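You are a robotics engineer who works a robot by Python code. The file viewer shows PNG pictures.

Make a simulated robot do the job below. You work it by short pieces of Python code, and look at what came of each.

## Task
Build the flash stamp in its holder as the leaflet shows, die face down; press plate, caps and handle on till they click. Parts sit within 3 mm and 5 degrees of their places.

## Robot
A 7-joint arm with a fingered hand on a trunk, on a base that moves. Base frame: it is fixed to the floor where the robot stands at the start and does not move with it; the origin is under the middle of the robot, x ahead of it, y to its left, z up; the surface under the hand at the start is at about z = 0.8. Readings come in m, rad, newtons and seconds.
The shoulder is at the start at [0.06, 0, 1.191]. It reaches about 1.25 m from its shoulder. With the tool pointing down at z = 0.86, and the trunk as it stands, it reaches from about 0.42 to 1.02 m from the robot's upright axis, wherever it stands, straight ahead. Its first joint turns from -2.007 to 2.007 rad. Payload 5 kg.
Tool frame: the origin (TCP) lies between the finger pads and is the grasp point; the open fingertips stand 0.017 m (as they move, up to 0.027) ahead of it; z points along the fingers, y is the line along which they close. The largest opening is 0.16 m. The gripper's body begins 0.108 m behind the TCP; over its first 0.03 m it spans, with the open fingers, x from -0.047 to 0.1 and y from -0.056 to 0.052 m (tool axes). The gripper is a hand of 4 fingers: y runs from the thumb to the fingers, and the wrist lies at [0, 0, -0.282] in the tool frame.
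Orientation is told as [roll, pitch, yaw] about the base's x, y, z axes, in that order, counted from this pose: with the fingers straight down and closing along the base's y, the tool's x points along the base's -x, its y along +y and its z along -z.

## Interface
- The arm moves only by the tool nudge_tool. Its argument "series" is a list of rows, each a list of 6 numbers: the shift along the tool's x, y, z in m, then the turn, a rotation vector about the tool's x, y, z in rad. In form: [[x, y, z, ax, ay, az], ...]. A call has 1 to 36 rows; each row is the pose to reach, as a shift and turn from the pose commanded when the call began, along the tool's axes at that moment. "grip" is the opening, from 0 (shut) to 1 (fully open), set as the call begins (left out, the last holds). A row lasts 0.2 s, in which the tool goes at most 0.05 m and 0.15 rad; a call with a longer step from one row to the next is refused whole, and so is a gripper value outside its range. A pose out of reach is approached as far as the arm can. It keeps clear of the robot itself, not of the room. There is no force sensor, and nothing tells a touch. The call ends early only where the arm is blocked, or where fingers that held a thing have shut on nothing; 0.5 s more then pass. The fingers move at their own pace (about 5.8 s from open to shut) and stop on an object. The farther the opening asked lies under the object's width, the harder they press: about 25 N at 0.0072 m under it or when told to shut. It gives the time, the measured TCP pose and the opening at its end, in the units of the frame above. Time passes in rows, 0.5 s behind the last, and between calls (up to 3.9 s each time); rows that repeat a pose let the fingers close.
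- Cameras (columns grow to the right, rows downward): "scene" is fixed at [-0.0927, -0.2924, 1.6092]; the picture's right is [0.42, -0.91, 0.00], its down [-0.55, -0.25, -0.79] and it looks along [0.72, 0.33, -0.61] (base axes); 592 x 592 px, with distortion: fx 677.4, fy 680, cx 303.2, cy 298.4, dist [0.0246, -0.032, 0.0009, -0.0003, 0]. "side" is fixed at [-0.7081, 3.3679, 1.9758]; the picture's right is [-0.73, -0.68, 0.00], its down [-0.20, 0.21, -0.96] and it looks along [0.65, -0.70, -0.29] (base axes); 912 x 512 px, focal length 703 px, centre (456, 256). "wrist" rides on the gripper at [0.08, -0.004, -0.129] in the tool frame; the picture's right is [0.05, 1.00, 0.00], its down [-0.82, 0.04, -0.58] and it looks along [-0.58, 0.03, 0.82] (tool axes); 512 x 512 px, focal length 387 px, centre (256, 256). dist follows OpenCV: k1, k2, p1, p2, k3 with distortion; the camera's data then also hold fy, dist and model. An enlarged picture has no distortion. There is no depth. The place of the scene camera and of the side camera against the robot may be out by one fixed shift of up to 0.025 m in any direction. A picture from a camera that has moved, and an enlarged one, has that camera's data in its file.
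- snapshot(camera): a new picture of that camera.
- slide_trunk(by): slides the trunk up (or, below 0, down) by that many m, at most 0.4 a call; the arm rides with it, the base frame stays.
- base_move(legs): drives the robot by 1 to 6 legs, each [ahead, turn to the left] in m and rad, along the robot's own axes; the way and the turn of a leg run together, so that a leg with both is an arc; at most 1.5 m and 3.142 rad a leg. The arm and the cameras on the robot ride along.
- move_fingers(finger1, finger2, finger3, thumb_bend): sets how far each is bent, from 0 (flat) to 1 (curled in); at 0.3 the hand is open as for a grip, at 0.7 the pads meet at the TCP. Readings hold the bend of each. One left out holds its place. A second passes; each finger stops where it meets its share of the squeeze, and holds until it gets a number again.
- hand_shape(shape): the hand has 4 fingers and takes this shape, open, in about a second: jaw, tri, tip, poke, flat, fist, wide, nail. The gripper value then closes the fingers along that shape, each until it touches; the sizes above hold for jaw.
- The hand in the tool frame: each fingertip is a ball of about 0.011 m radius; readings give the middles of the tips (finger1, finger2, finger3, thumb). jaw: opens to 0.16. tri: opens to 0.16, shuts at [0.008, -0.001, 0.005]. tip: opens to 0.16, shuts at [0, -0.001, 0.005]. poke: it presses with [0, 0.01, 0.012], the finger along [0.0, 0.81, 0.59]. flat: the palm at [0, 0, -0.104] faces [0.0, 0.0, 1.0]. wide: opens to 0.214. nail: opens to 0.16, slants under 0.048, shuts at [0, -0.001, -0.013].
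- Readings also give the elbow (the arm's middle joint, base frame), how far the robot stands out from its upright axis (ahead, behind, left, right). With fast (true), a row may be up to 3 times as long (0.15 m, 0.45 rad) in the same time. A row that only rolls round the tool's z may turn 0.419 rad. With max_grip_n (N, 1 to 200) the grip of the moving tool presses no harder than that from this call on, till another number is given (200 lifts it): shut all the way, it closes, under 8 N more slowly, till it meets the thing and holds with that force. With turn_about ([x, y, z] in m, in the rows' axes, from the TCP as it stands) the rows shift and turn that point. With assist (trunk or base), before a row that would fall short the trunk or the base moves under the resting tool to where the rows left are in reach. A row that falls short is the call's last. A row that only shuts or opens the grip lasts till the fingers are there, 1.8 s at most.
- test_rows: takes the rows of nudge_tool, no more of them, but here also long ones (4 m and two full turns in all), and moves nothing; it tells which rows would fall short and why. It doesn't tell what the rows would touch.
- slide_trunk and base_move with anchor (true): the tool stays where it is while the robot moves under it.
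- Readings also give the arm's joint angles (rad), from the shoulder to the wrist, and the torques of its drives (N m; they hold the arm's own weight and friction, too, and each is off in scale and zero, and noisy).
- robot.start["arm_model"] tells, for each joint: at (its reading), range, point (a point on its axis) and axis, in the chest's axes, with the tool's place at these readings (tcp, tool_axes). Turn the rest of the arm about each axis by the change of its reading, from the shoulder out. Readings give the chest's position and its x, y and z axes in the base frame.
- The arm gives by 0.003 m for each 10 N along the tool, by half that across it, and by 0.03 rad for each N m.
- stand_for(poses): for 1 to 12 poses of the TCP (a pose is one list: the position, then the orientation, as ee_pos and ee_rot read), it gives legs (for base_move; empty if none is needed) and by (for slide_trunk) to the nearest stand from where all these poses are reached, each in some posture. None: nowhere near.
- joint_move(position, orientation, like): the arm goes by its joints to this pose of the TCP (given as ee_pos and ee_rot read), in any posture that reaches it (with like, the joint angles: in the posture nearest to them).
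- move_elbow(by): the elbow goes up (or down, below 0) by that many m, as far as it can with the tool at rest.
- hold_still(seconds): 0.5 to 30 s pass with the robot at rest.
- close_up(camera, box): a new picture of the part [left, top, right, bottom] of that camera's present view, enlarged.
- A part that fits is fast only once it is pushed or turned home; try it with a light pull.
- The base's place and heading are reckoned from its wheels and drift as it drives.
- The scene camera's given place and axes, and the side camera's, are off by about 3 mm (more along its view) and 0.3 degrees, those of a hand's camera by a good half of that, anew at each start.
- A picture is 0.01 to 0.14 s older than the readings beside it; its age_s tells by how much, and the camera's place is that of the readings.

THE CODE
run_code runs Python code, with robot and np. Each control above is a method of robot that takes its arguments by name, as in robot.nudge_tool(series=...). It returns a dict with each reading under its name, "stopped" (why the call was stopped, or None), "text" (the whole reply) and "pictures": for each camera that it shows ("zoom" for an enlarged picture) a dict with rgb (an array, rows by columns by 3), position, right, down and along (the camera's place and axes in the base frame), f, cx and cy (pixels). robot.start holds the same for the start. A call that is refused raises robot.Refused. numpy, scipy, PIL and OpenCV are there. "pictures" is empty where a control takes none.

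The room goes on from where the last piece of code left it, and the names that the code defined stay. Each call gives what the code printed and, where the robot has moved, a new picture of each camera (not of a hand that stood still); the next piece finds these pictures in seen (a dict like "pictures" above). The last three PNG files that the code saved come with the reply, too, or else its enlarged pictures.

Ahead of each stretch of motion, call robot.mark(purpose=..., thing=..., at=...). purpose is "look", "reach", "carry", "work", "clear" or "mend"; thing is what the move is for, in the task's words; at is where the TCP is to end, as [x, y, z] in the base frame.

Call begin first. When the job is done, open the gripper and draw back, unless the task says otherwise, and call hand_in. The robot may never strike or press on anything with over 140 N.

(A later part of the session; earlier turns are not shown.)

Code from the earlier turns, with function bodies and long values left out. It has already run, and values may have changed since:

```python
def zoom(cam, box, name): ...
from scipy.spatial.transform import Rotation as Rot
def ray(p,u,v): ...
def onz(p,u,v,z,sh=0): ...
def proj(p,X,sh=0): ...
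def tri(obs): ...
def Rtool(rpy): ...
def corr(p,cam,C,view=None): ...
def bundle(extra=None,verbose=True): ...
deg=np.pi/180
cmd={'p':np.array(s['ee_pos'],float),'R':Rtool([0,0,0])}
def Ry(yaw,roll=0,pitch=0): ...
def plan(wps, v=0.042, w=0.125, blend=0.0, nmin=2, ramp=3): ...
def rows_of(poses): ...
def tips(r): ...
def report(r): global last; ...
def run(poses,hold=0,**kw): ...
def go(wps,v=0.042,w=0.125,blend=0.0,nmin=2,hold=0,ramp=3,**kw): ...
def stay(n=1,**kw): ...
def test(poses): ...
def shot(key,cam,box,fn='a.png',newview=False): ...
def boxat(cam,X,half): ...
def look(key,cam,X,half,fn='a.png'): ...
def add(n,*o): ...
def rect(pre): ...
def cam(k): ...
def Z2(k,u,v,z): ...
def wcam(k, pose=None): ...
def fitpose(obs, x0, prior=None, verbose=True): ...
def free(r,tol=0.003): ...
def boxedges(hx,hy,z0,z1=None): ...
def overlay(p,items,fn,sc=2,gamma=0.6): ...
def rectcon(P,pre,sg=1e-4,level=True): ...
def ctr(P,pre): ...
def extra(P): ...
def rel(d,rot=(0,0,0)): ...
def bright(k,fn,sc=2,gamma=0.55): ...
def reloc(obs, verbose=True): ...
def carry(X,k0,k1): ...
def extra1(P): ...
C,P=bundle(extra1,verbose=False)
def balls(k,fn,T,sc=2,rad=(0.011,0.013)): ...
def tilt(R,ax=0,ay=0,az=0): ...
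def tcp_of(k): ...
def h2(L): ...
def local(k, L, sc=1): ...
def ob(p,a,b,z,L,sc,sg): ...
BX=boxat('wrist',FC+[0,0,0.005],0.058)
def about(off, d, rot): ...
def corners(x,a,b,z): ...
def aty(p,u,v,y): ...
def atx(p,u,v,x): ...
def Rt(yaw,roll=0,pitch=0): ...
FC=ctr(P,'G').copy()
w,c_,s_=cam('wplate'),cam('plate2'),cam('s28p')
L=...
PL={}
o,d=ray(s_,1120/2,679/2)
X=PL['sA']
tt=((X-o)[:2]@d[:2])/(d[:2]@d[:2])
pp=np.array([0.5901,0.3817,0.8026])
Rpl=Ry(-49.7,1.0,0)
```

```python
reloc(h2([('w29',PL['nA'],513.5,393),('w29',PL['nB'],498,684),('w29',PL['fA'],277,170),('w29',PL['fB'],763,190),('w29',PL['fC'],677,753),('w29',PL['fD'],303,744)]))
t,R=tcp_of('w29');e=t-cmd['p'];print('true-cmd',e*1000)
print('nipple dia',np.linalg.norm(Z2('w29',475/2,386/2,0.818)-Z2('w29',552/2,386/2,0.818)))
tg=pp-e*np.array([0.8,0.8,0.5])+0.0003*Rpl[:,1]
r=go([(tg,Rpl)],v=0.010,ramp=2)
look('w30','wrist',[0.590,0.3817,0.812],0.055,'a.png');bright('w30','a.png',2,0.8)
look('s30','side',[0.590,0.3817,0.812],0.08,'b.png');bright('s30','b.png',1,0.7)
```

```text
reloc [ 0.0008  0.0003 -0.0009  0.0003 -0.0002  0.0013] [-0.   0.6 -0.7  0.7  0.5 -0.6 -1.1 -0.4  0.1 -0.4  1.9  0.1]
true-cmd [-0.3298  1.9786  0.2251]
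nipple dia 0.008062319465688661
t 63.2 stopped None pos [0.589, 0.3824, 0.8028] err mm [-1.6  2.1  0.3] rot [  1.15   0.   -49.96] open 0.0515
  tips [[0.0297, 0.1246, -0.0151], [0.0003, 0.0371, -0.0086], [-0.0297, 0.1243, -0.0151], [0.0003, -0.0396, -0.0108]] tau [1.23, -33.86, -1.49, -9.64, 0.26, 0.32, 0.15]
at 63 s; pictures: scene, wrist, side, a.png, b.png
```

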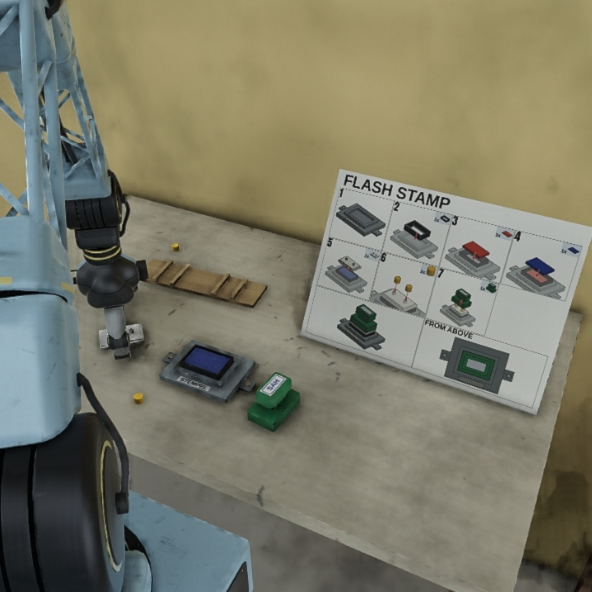

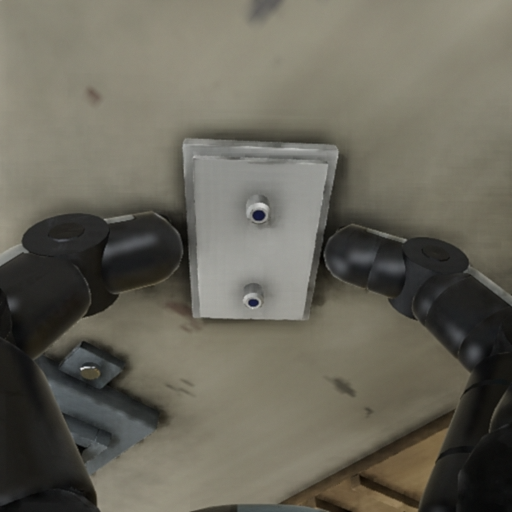

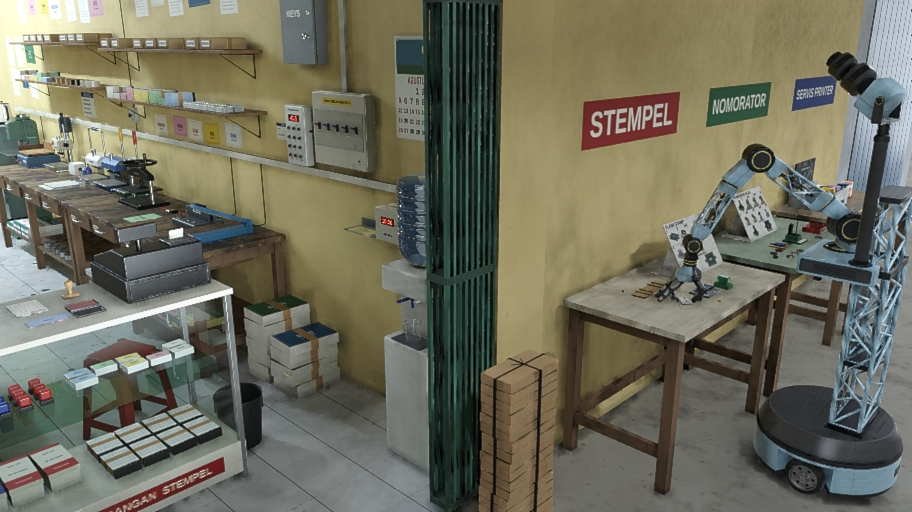

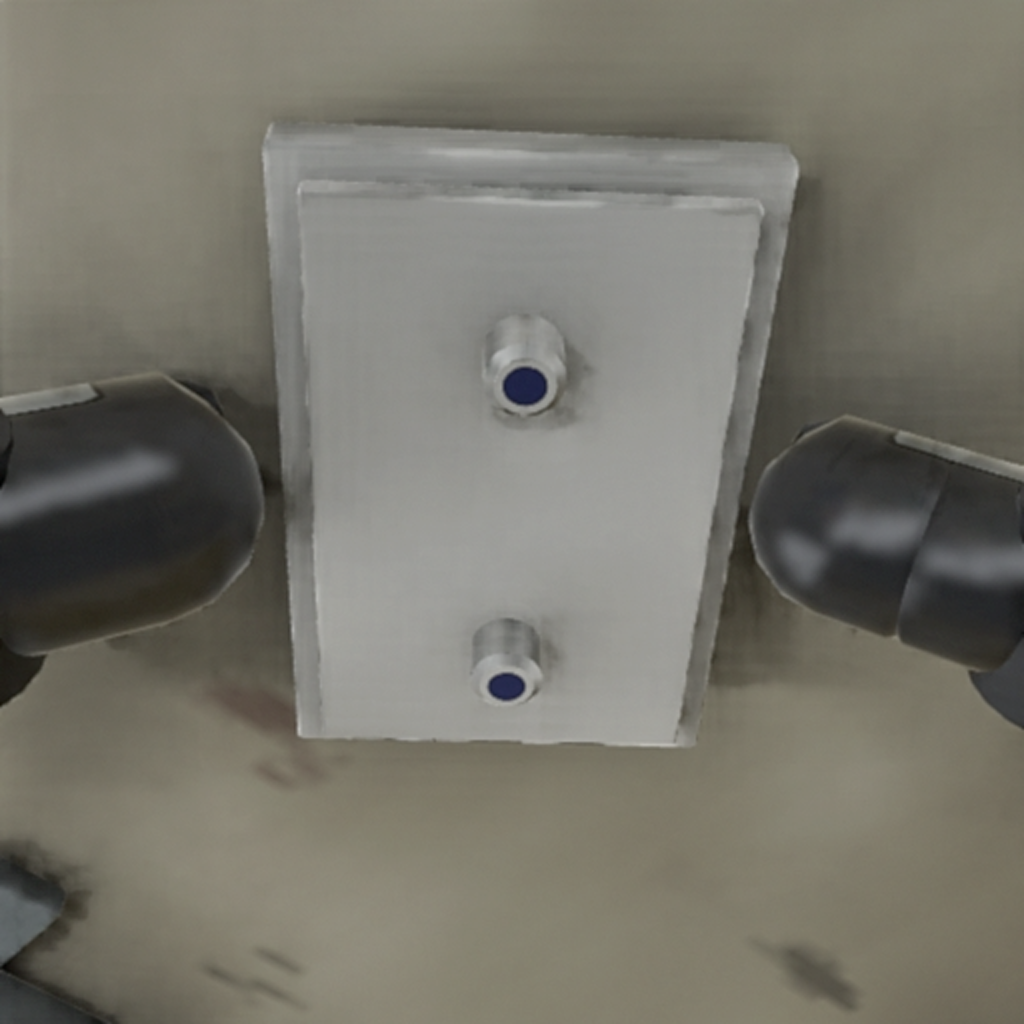

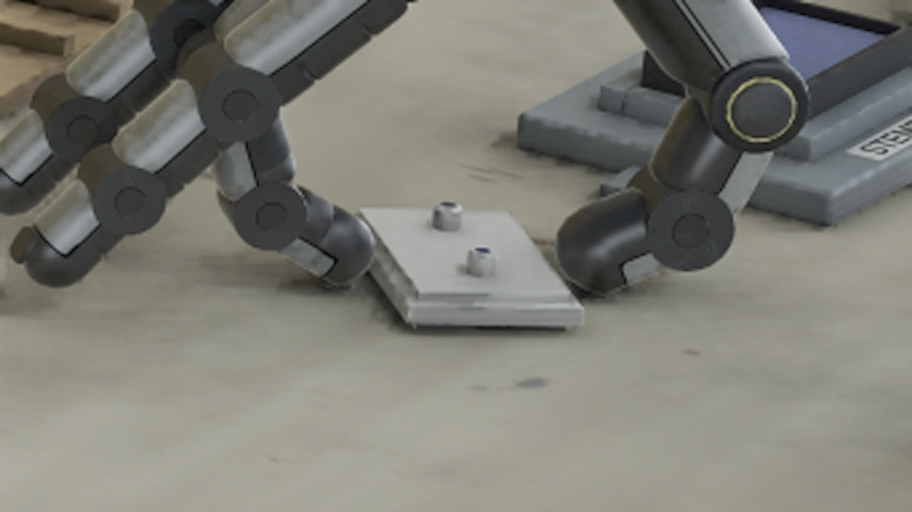

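```python
d=0.6*Rpl[:,1]+np.array([0,0,-3.1])
r=run([rel(d)]*5,grip=0.0,max_grip_n=5)
look('w31','wrist',[0.590,0.3817,0.812],0.055,'a.png');bright('w31','a.png',1,0.8)
look('s31','side',[0.590,0.3817,0.812],0.08,'b.png');bright('s31','b.png',1,0.7)
```

```text
t 64.7 stopped None pos [0.5918, 0.3828, 0.8006] err mm [0.7 2.1 1.2] rot [  1.83  -0.06 -49.9 ] open 0.0462
  tips [[0.0309, 0.1105, -0.0038], [0.0002, 0.0326, -0.0124], [-0.0299, 0.1112, -0.0045], [0.0001, -0.0354, -0.0136]] tau [2.16, -30.73, -1.0, -6.73, 0.32, 1.22, 0.13]
at 65 s; pictures: scene, wrist, side, a.png, b.png
```

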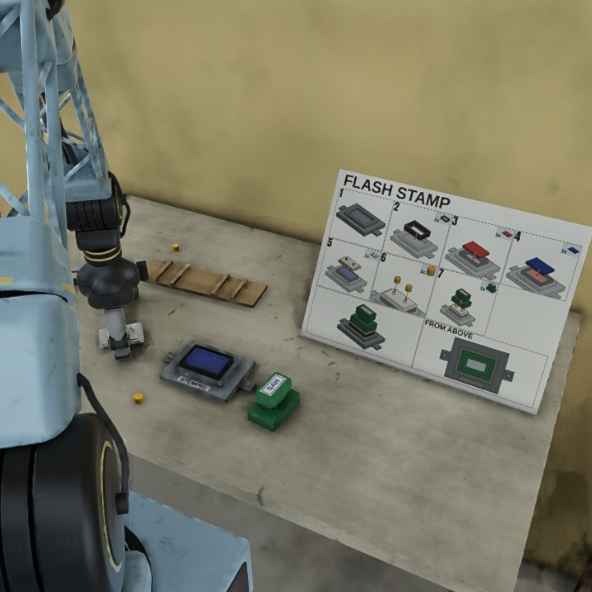

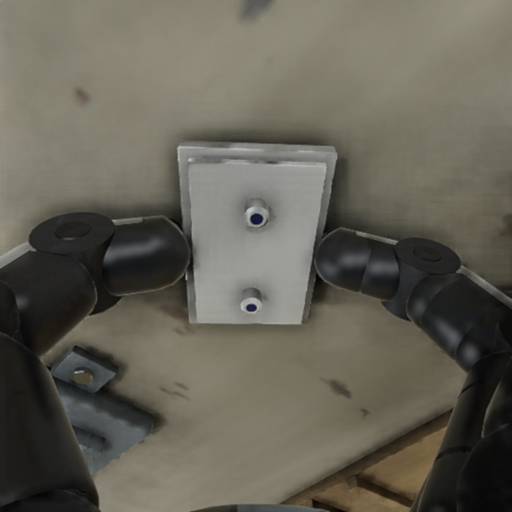

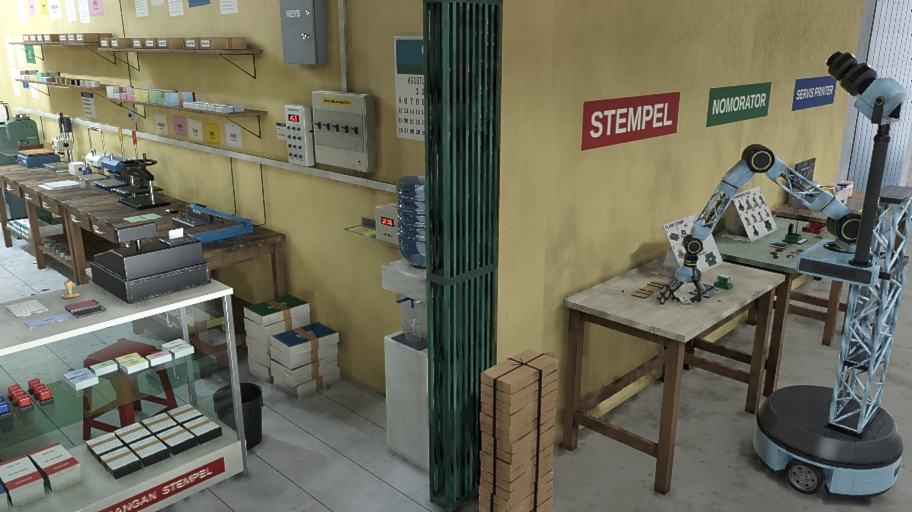

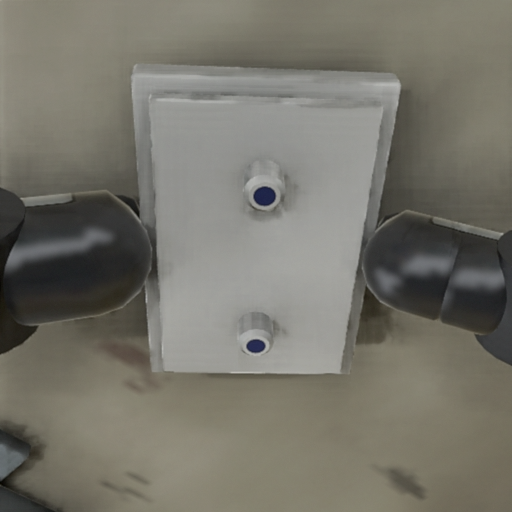

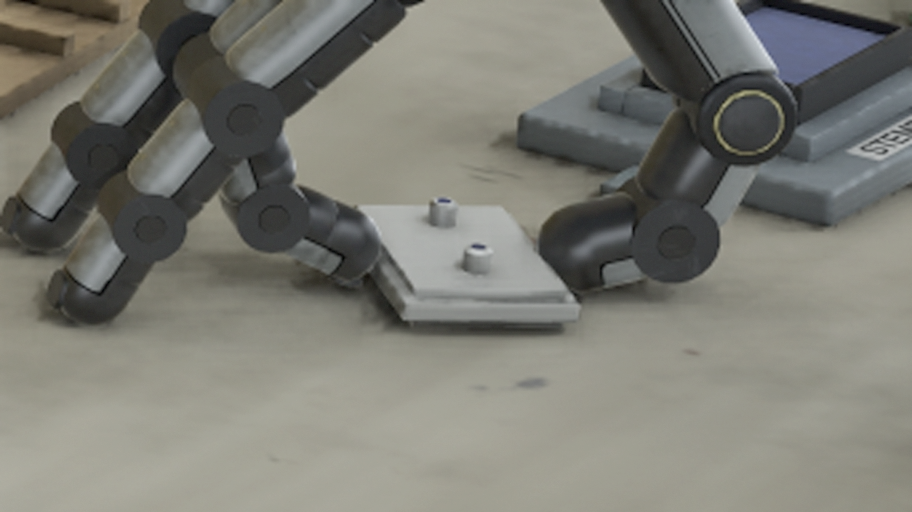

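```python
robot.mark(purpose='carry',thing='plate',at=[0.580,0.1965,0.829])
r=run([rel([0,0,z]) for z in(4,11,19,26)])
look('w32','wrist',[0.590,0.3817,0.836],0.055,'a.png');bright('w32','a.png',2,0.8)
look('s32','side',[0.590,0.3817,0.83],0.08,'b.png');bright('s32','b.png',1,0.7)
```

```text
t 66.0 stopped None pos [0.5903, 0.3797, 0.8248] err mm [-0.8 -1.  -0.6] rot [  1.15   0.   -50.08] open 0.0462
  tips [[0.031, 0.1006, 0.0024], [0.0002, 0.0326, -0.0124], [-0.03, 0.1017, 0.0014], [0.0001, -0.0354, -0.0136]] tau [0.73, -33.67, -0.84, -10.13, 0.36, 0.46, 0.15]
at 66 s; pictures: scene, wrist, side, a.png, b.png
```

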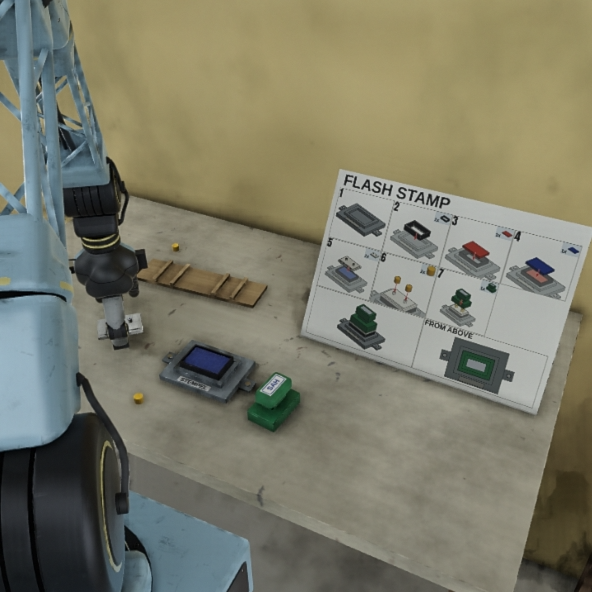

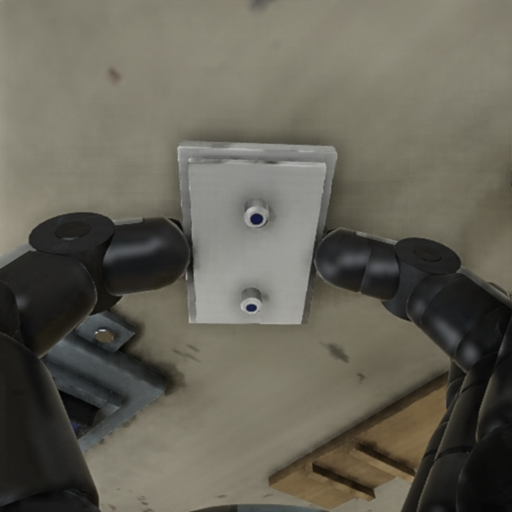

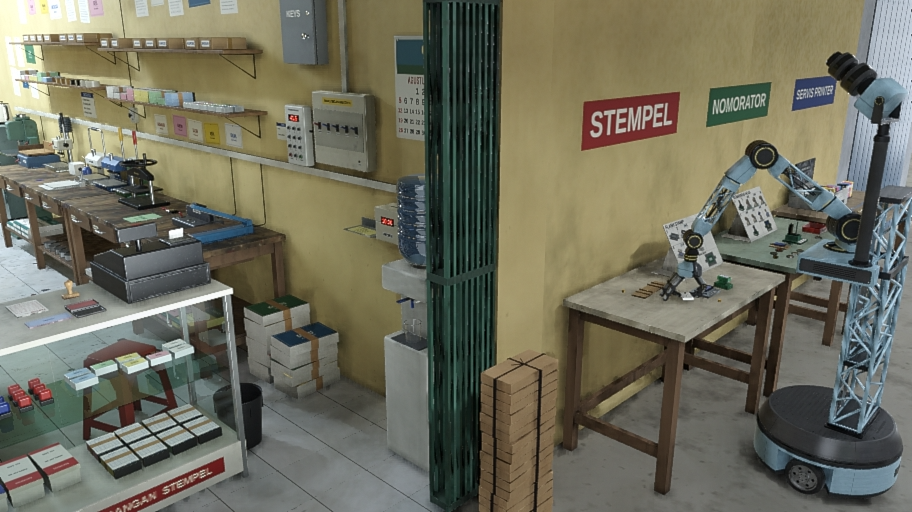

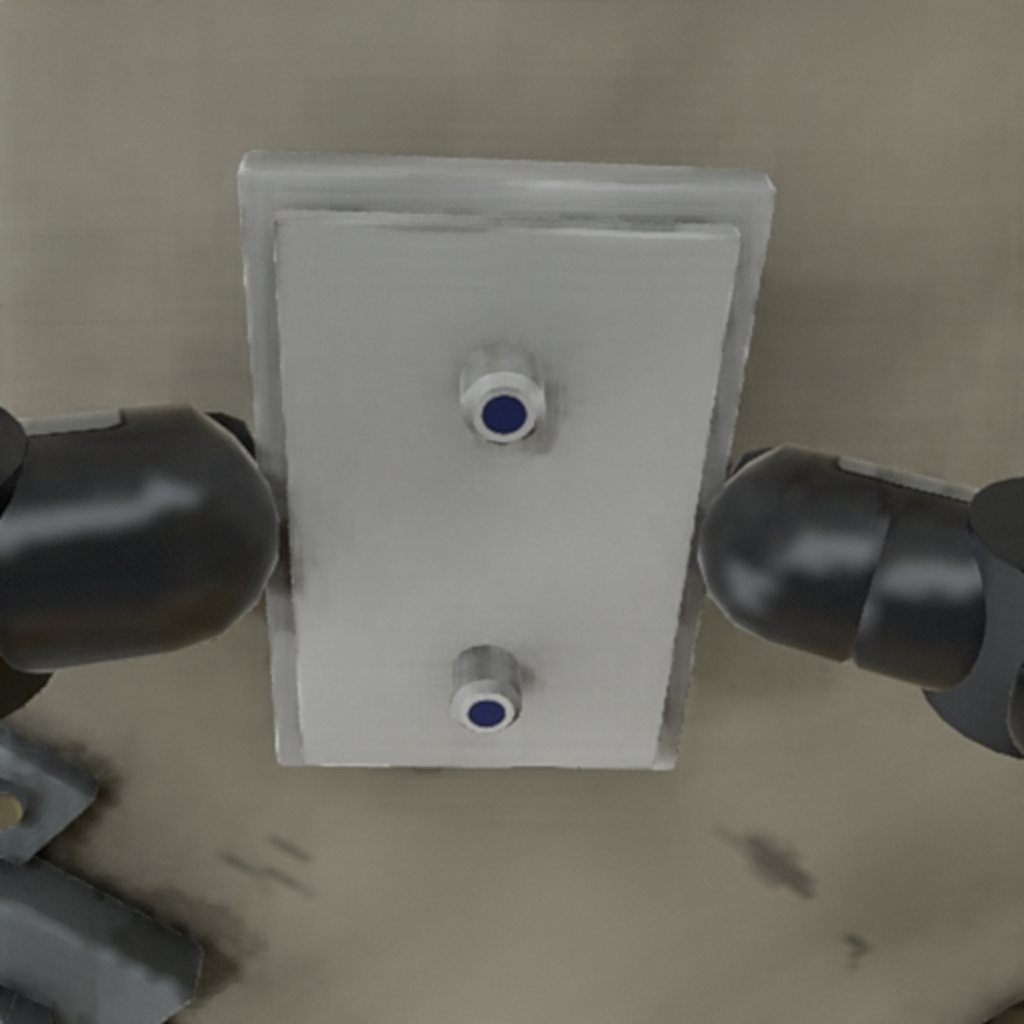

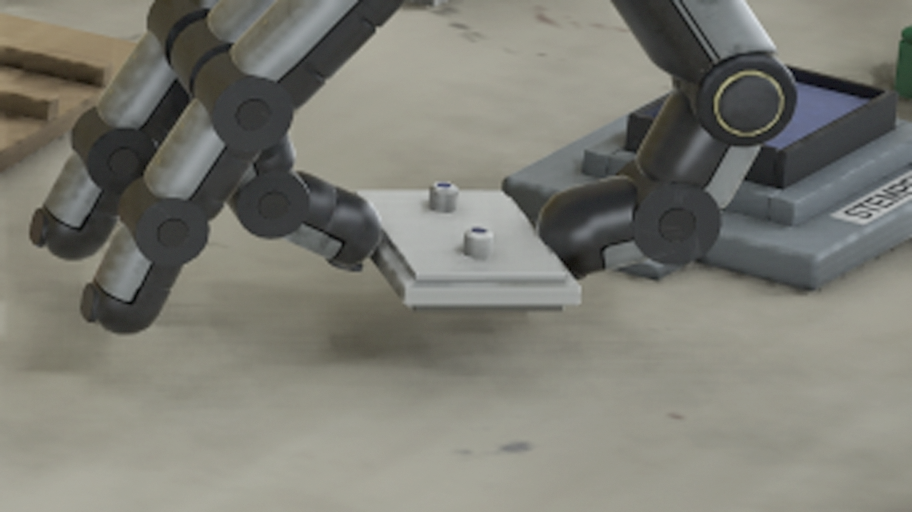

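```python
fa,fb,sa,sb=0.0248,0.0379,0.0214,0.0344
def nips(p,u1,u2,sc,sg): return [(p,(0,0.019,0.0106),np.array(u1)/sc,sg)]+([(p,(0,-0.019,0.0106),np.array(u2)/sc,sg)] if u2 else [])
w=wcam('w32');s_=cam('s32')
xq=fitpose(ob(w,fa,fb,0,[('np',237,171),('fp',776,190),('fm',673,769),('nm',277,765)],2,2e-4)+ob(w,sa,sb,0.0033,[('np',274,222),('fp',740,235)],2,2e-4)+nips(w,(504,415),(486.5,714),2,1e-4)
 +ob(s_,fa,fb,0,[('np',581,287),('fp',406,287)],1,1e-3)+nips(s_,(480,230),(444,185),1,1e-3),[0.59,0.38,0.835,0,0,40])
def pose2(x): return np.array(x[:3]),Rot.from_euler('xyz',x[3:],degrees=True).as_matrix()
def aim(xnow,xwant,tool=None):
    tp,tR=tool if tool else (cmd['p'],cmd['R'])
    p0,R0=pose2(xnow);p1,R1=pose2(xwant);Q=R1@R0.T
    return p1+Q@(tp-p0),Q@tR
def rpy(R): return Rot.from_matrix(R@np.diag([-1.,1,-1])).as_euler('xyz',degrees=True)
tp,tR=aim(xq,[FC[0],FC[1],0.8368,0,0,-1.35]);print(tp,rpy(tR))
```

```text
pose [ 0.59    0.3802  0.8346  0.0635  1.2248 40.5028] sd [0.0001 0.0001 0.0002 0.2172 0.312  0.1081] res [ 0.3 -0.8 -0.4 -0.7 -0.2 -0.3  0.7  0.3 -0.2 -0.4 -0.   0.8 -0.1  0.3
 -0.3  0.1 -0.5 -0.4 -0.5 -0.1 -1.  -0.3 -0.7 -0.1]
[0.5807 0.1962 0.8277] [  2.225   -0.0592 -91.5527]
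at 66 s; pictures: none, as the robot has not moved
```

```python
Rp=Ry(-91.5,2.1,0);p0=cmd['p'].copy()
r=go([([p0[0],p0[1]-0.003,0.848],None),([p0[0]-0.001,p0[1]-0.025,0.862],Ry(-53,1.1,0)),([0.5815,0.215,0.862],Rp),([0.5807,0.1962,0.852],Rp),([0.5807,0.1962,0.8342],Rp)],v=0.026,blend=0.007,ramp=2)
shot('w33','wrist',BX,'a.png');bright('w33','a.png',2,0.7)
look('c33','scene',FC,0.06,'b.png');bright('c33','b.png',2,0.7)
look('s33','side',FC,0.07,'c.png');bright('s33','c.png',2,0.7)
```

```text
t 68.6 stopped None pos [0.58, 0.1957, 0.8323] err mm [-0.7 -0.5 -1.9] rot [  1.95   0.06 -91.16] open 0.0462
  tips [[0.031, 0.1006, 0.0024], [0.0002, 0.0326, -0.0124], [-0.03, 0.1017, 0.0014], [0.0001, -0.0354, -0.0136]] tau [1.01, -29.9, -3.04, -7.73, 0.26, 0.37, 0.16]
at 69 s; pictures: scene, wrist, side, a.png, b.png, c.png
```

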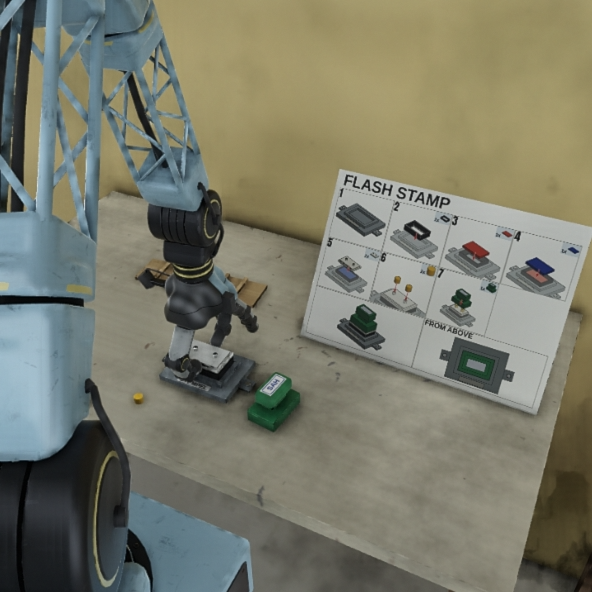

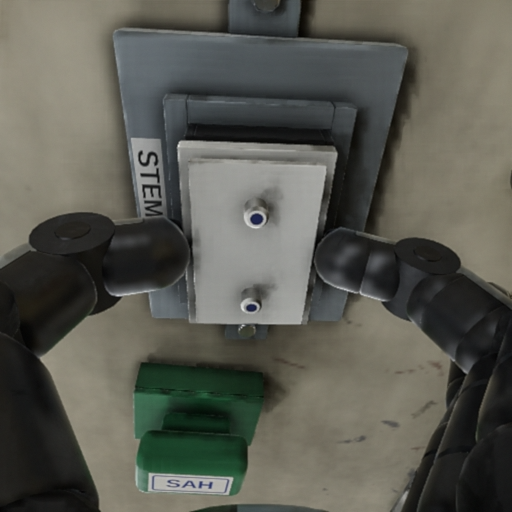

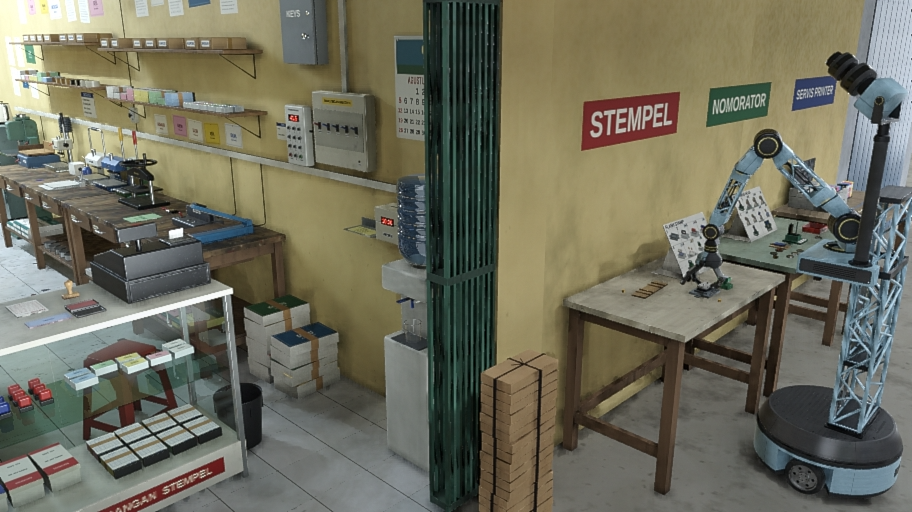

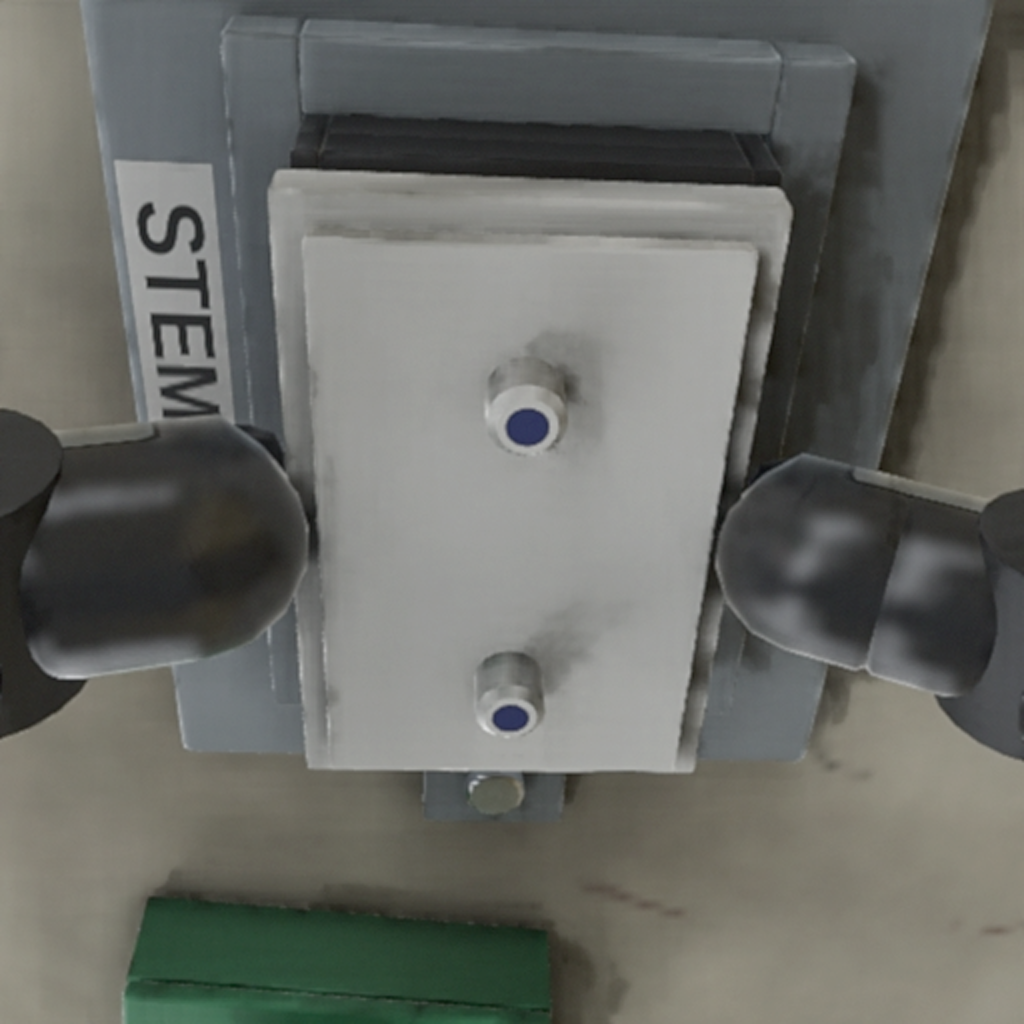

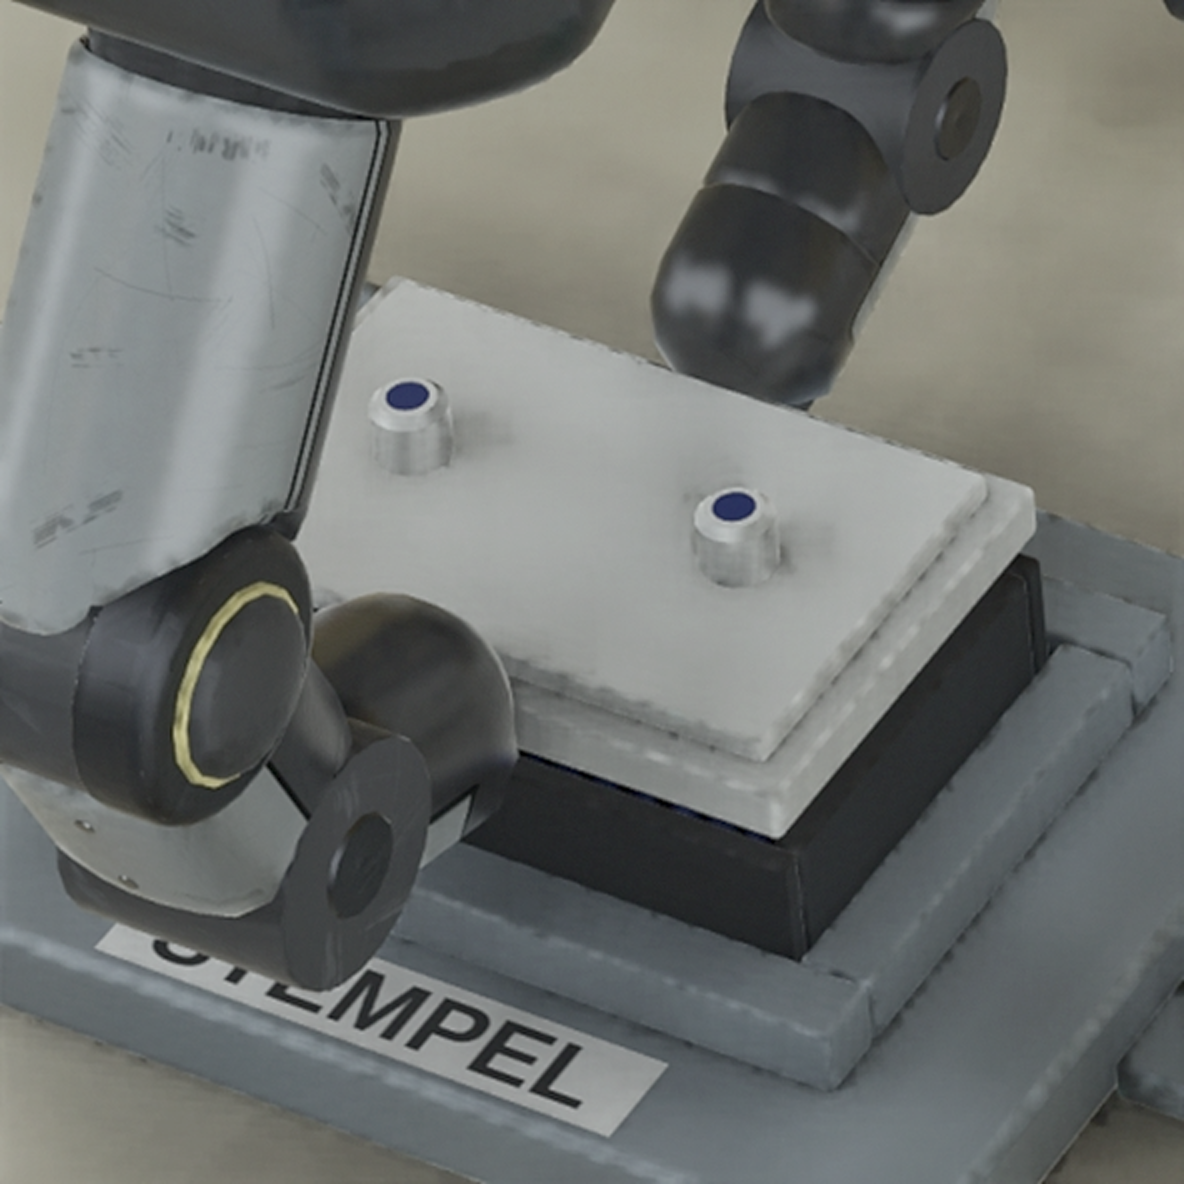

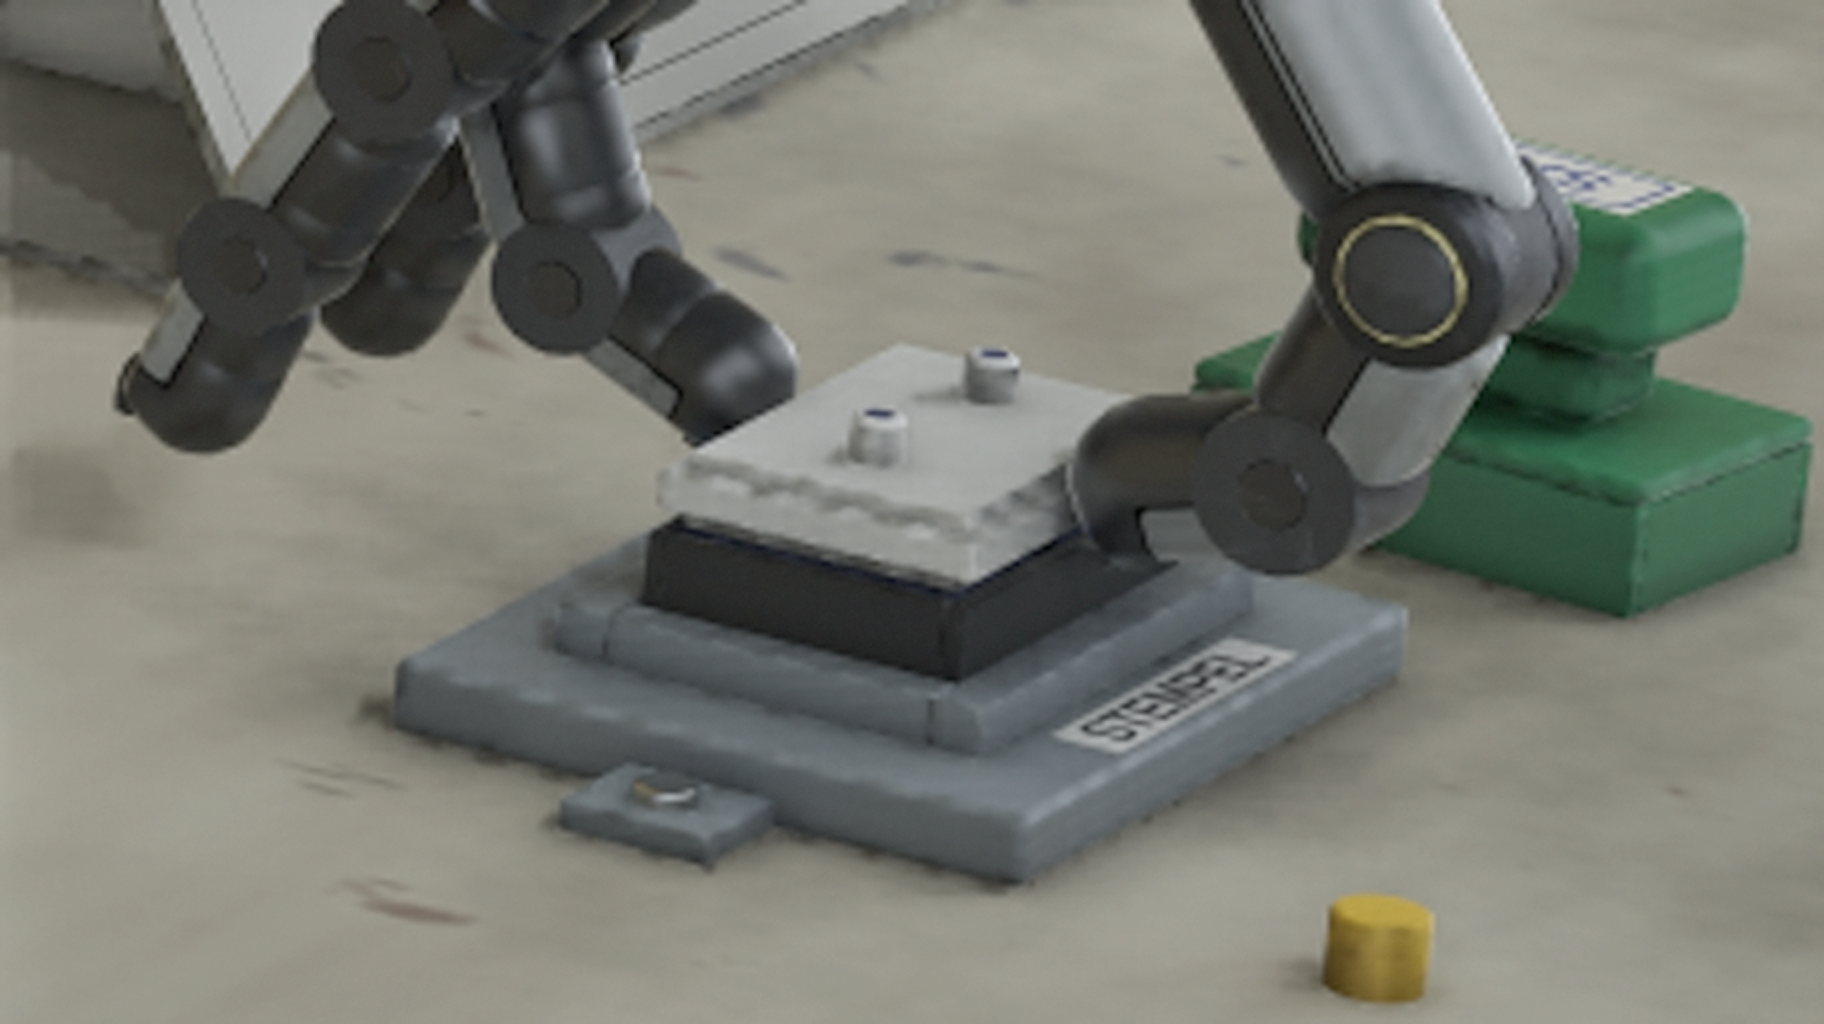

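```python
reloc(h2([('w33','lab_np',114,159),('w33','lab_fp',211,164),('w33','in_np',303,112),('w33','in_fp',772,135),('w33','boltR',496,794),('w33','hdb_np',148,899)]))
LABC=[('lab_fm',668,1065),('lab_nm',610,1137),('lab_np',94,948)]
w=cam('w33');c_=local('c33',LABC,2);s_=local('s33',[('lab_np',1133,757),('lab_fp',1056,737),('lab_nm',1299,653)],2)
xq=fitpose(ob(w,fa,fb,0,[('np',267,188),('fp',793,207),('fm',693,773),('nm',307,768)],2,2e-4)+ob(w,sa,sb,0.0033,[('np',302,238),('fp',758,251)],2,2e-4)+nips(w,(527,427),(510,718),2,1e-4)
 +nips(c_,(407,395),(734,506),2,1.5e-4)+ob(c_,fa,fb,0,[('fm',1035,490)],2,3e-4)+ob(c_,fa,fb,-.005,[('nm',779,840),('fm',1038,530)],2,3e-4)
 +nips(s_,(880,413),(993,354),2,4e-4)+ob(s_,fa,fb,-.005,[('np',968,586),('fp',657,507)],2,5e-4),[0.58,0.196,0.842,0,0,-1.3])
print(FC,Z2('w33',291/2,153/2,0.8318),Z2('w33',783/2,176/2,0.8318),P['G_np'],P['G_fp']);print(corners(xq,fa,fb,-.005))
```

```text
reloc [-0.0005 -0.0002 -0.0004  0.0004  0.0001 -0.0006] [ 0.   0.5  0.2 -0.1  0.1  0.7 -0.4 -1.1  1.6  0.7 -1.9 -1.3]
c33 px off [[-1.0, 0.2], [0.0, -0.1], [-0.4, 0.1]]
s33 px off [[6.0, 1.8], [2.7, 0.6], [-0.3, -0.8]]
pose [ 0.5787  0.1965  0.8417  0.0577  0.002  -1.0208] sd [0.0001 0.0001 0.0001 0.1619 0.2417 0.094 ] res [ 0.6 -0.9  1.1 -1.   1.   0.1  1.   0.8  0.6 -0.6  1.2  0.5  1.7  0.2
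  2.   1.9 -1.7  1.9 -1.7  2.4 -1.2  1.  -0.8  0.3 -1.2  0.   3.3  0.4
  3.6  0.2  3.4 -1.5  2.2 -0.8]
[0.5794 0.1965 0.8318] [0.5555 0.2347 0.8318] [0.6051 0.2333 0.8318] [0.5555 0.2348 0.8318] [0.605  0.2335 0.8318]
{'np': array([0.5546, 0.2348, 0.8367]), 'fp': array([0.6042, 0.2339, 0.8367]), 'fm': array([0.6028, 0.1581, 0.8367]), 'nm': array([0.5532, 0.159 , 0.8367])}
at 69 s; pictures: none, as the robot has not moved
```

```python
r=run([rel([0.6,0,z],[0,0,-0.28]) for z in(-0.3,-0.9,-2.2,-3.7,-5.1)])
shot('w34','wrist',BX,'a.png');bright('w34','a.png',2,0.7)
look('c34','scene',FC,0.06,'b.png');bright('c34','b.png',2,0.7)
look('s34','side',FC,0.07,'c.png');bright('s34','c.png',2,0.7)
```

```text
t 69.9 stopped None pos [0.5808, 0.1973, 0.8292] err mm [-0.5  1.1  0.1] rot [  1.83  -0.06 -91.67] open 0.0462
  tips [[0.031, 0.1006, 0.0024], [0.0002, 0.0326, -0.0124], [-0.03, 0.1017, 0.0014], [0.0001, -0.0354, -0.0136]] tau [1.86, -28.54, -2.6, -7.53, 0.32, 0.36, 0.09]
at 70 s; pictures: scene, wrist, side, a.png, b.png, c.png
```

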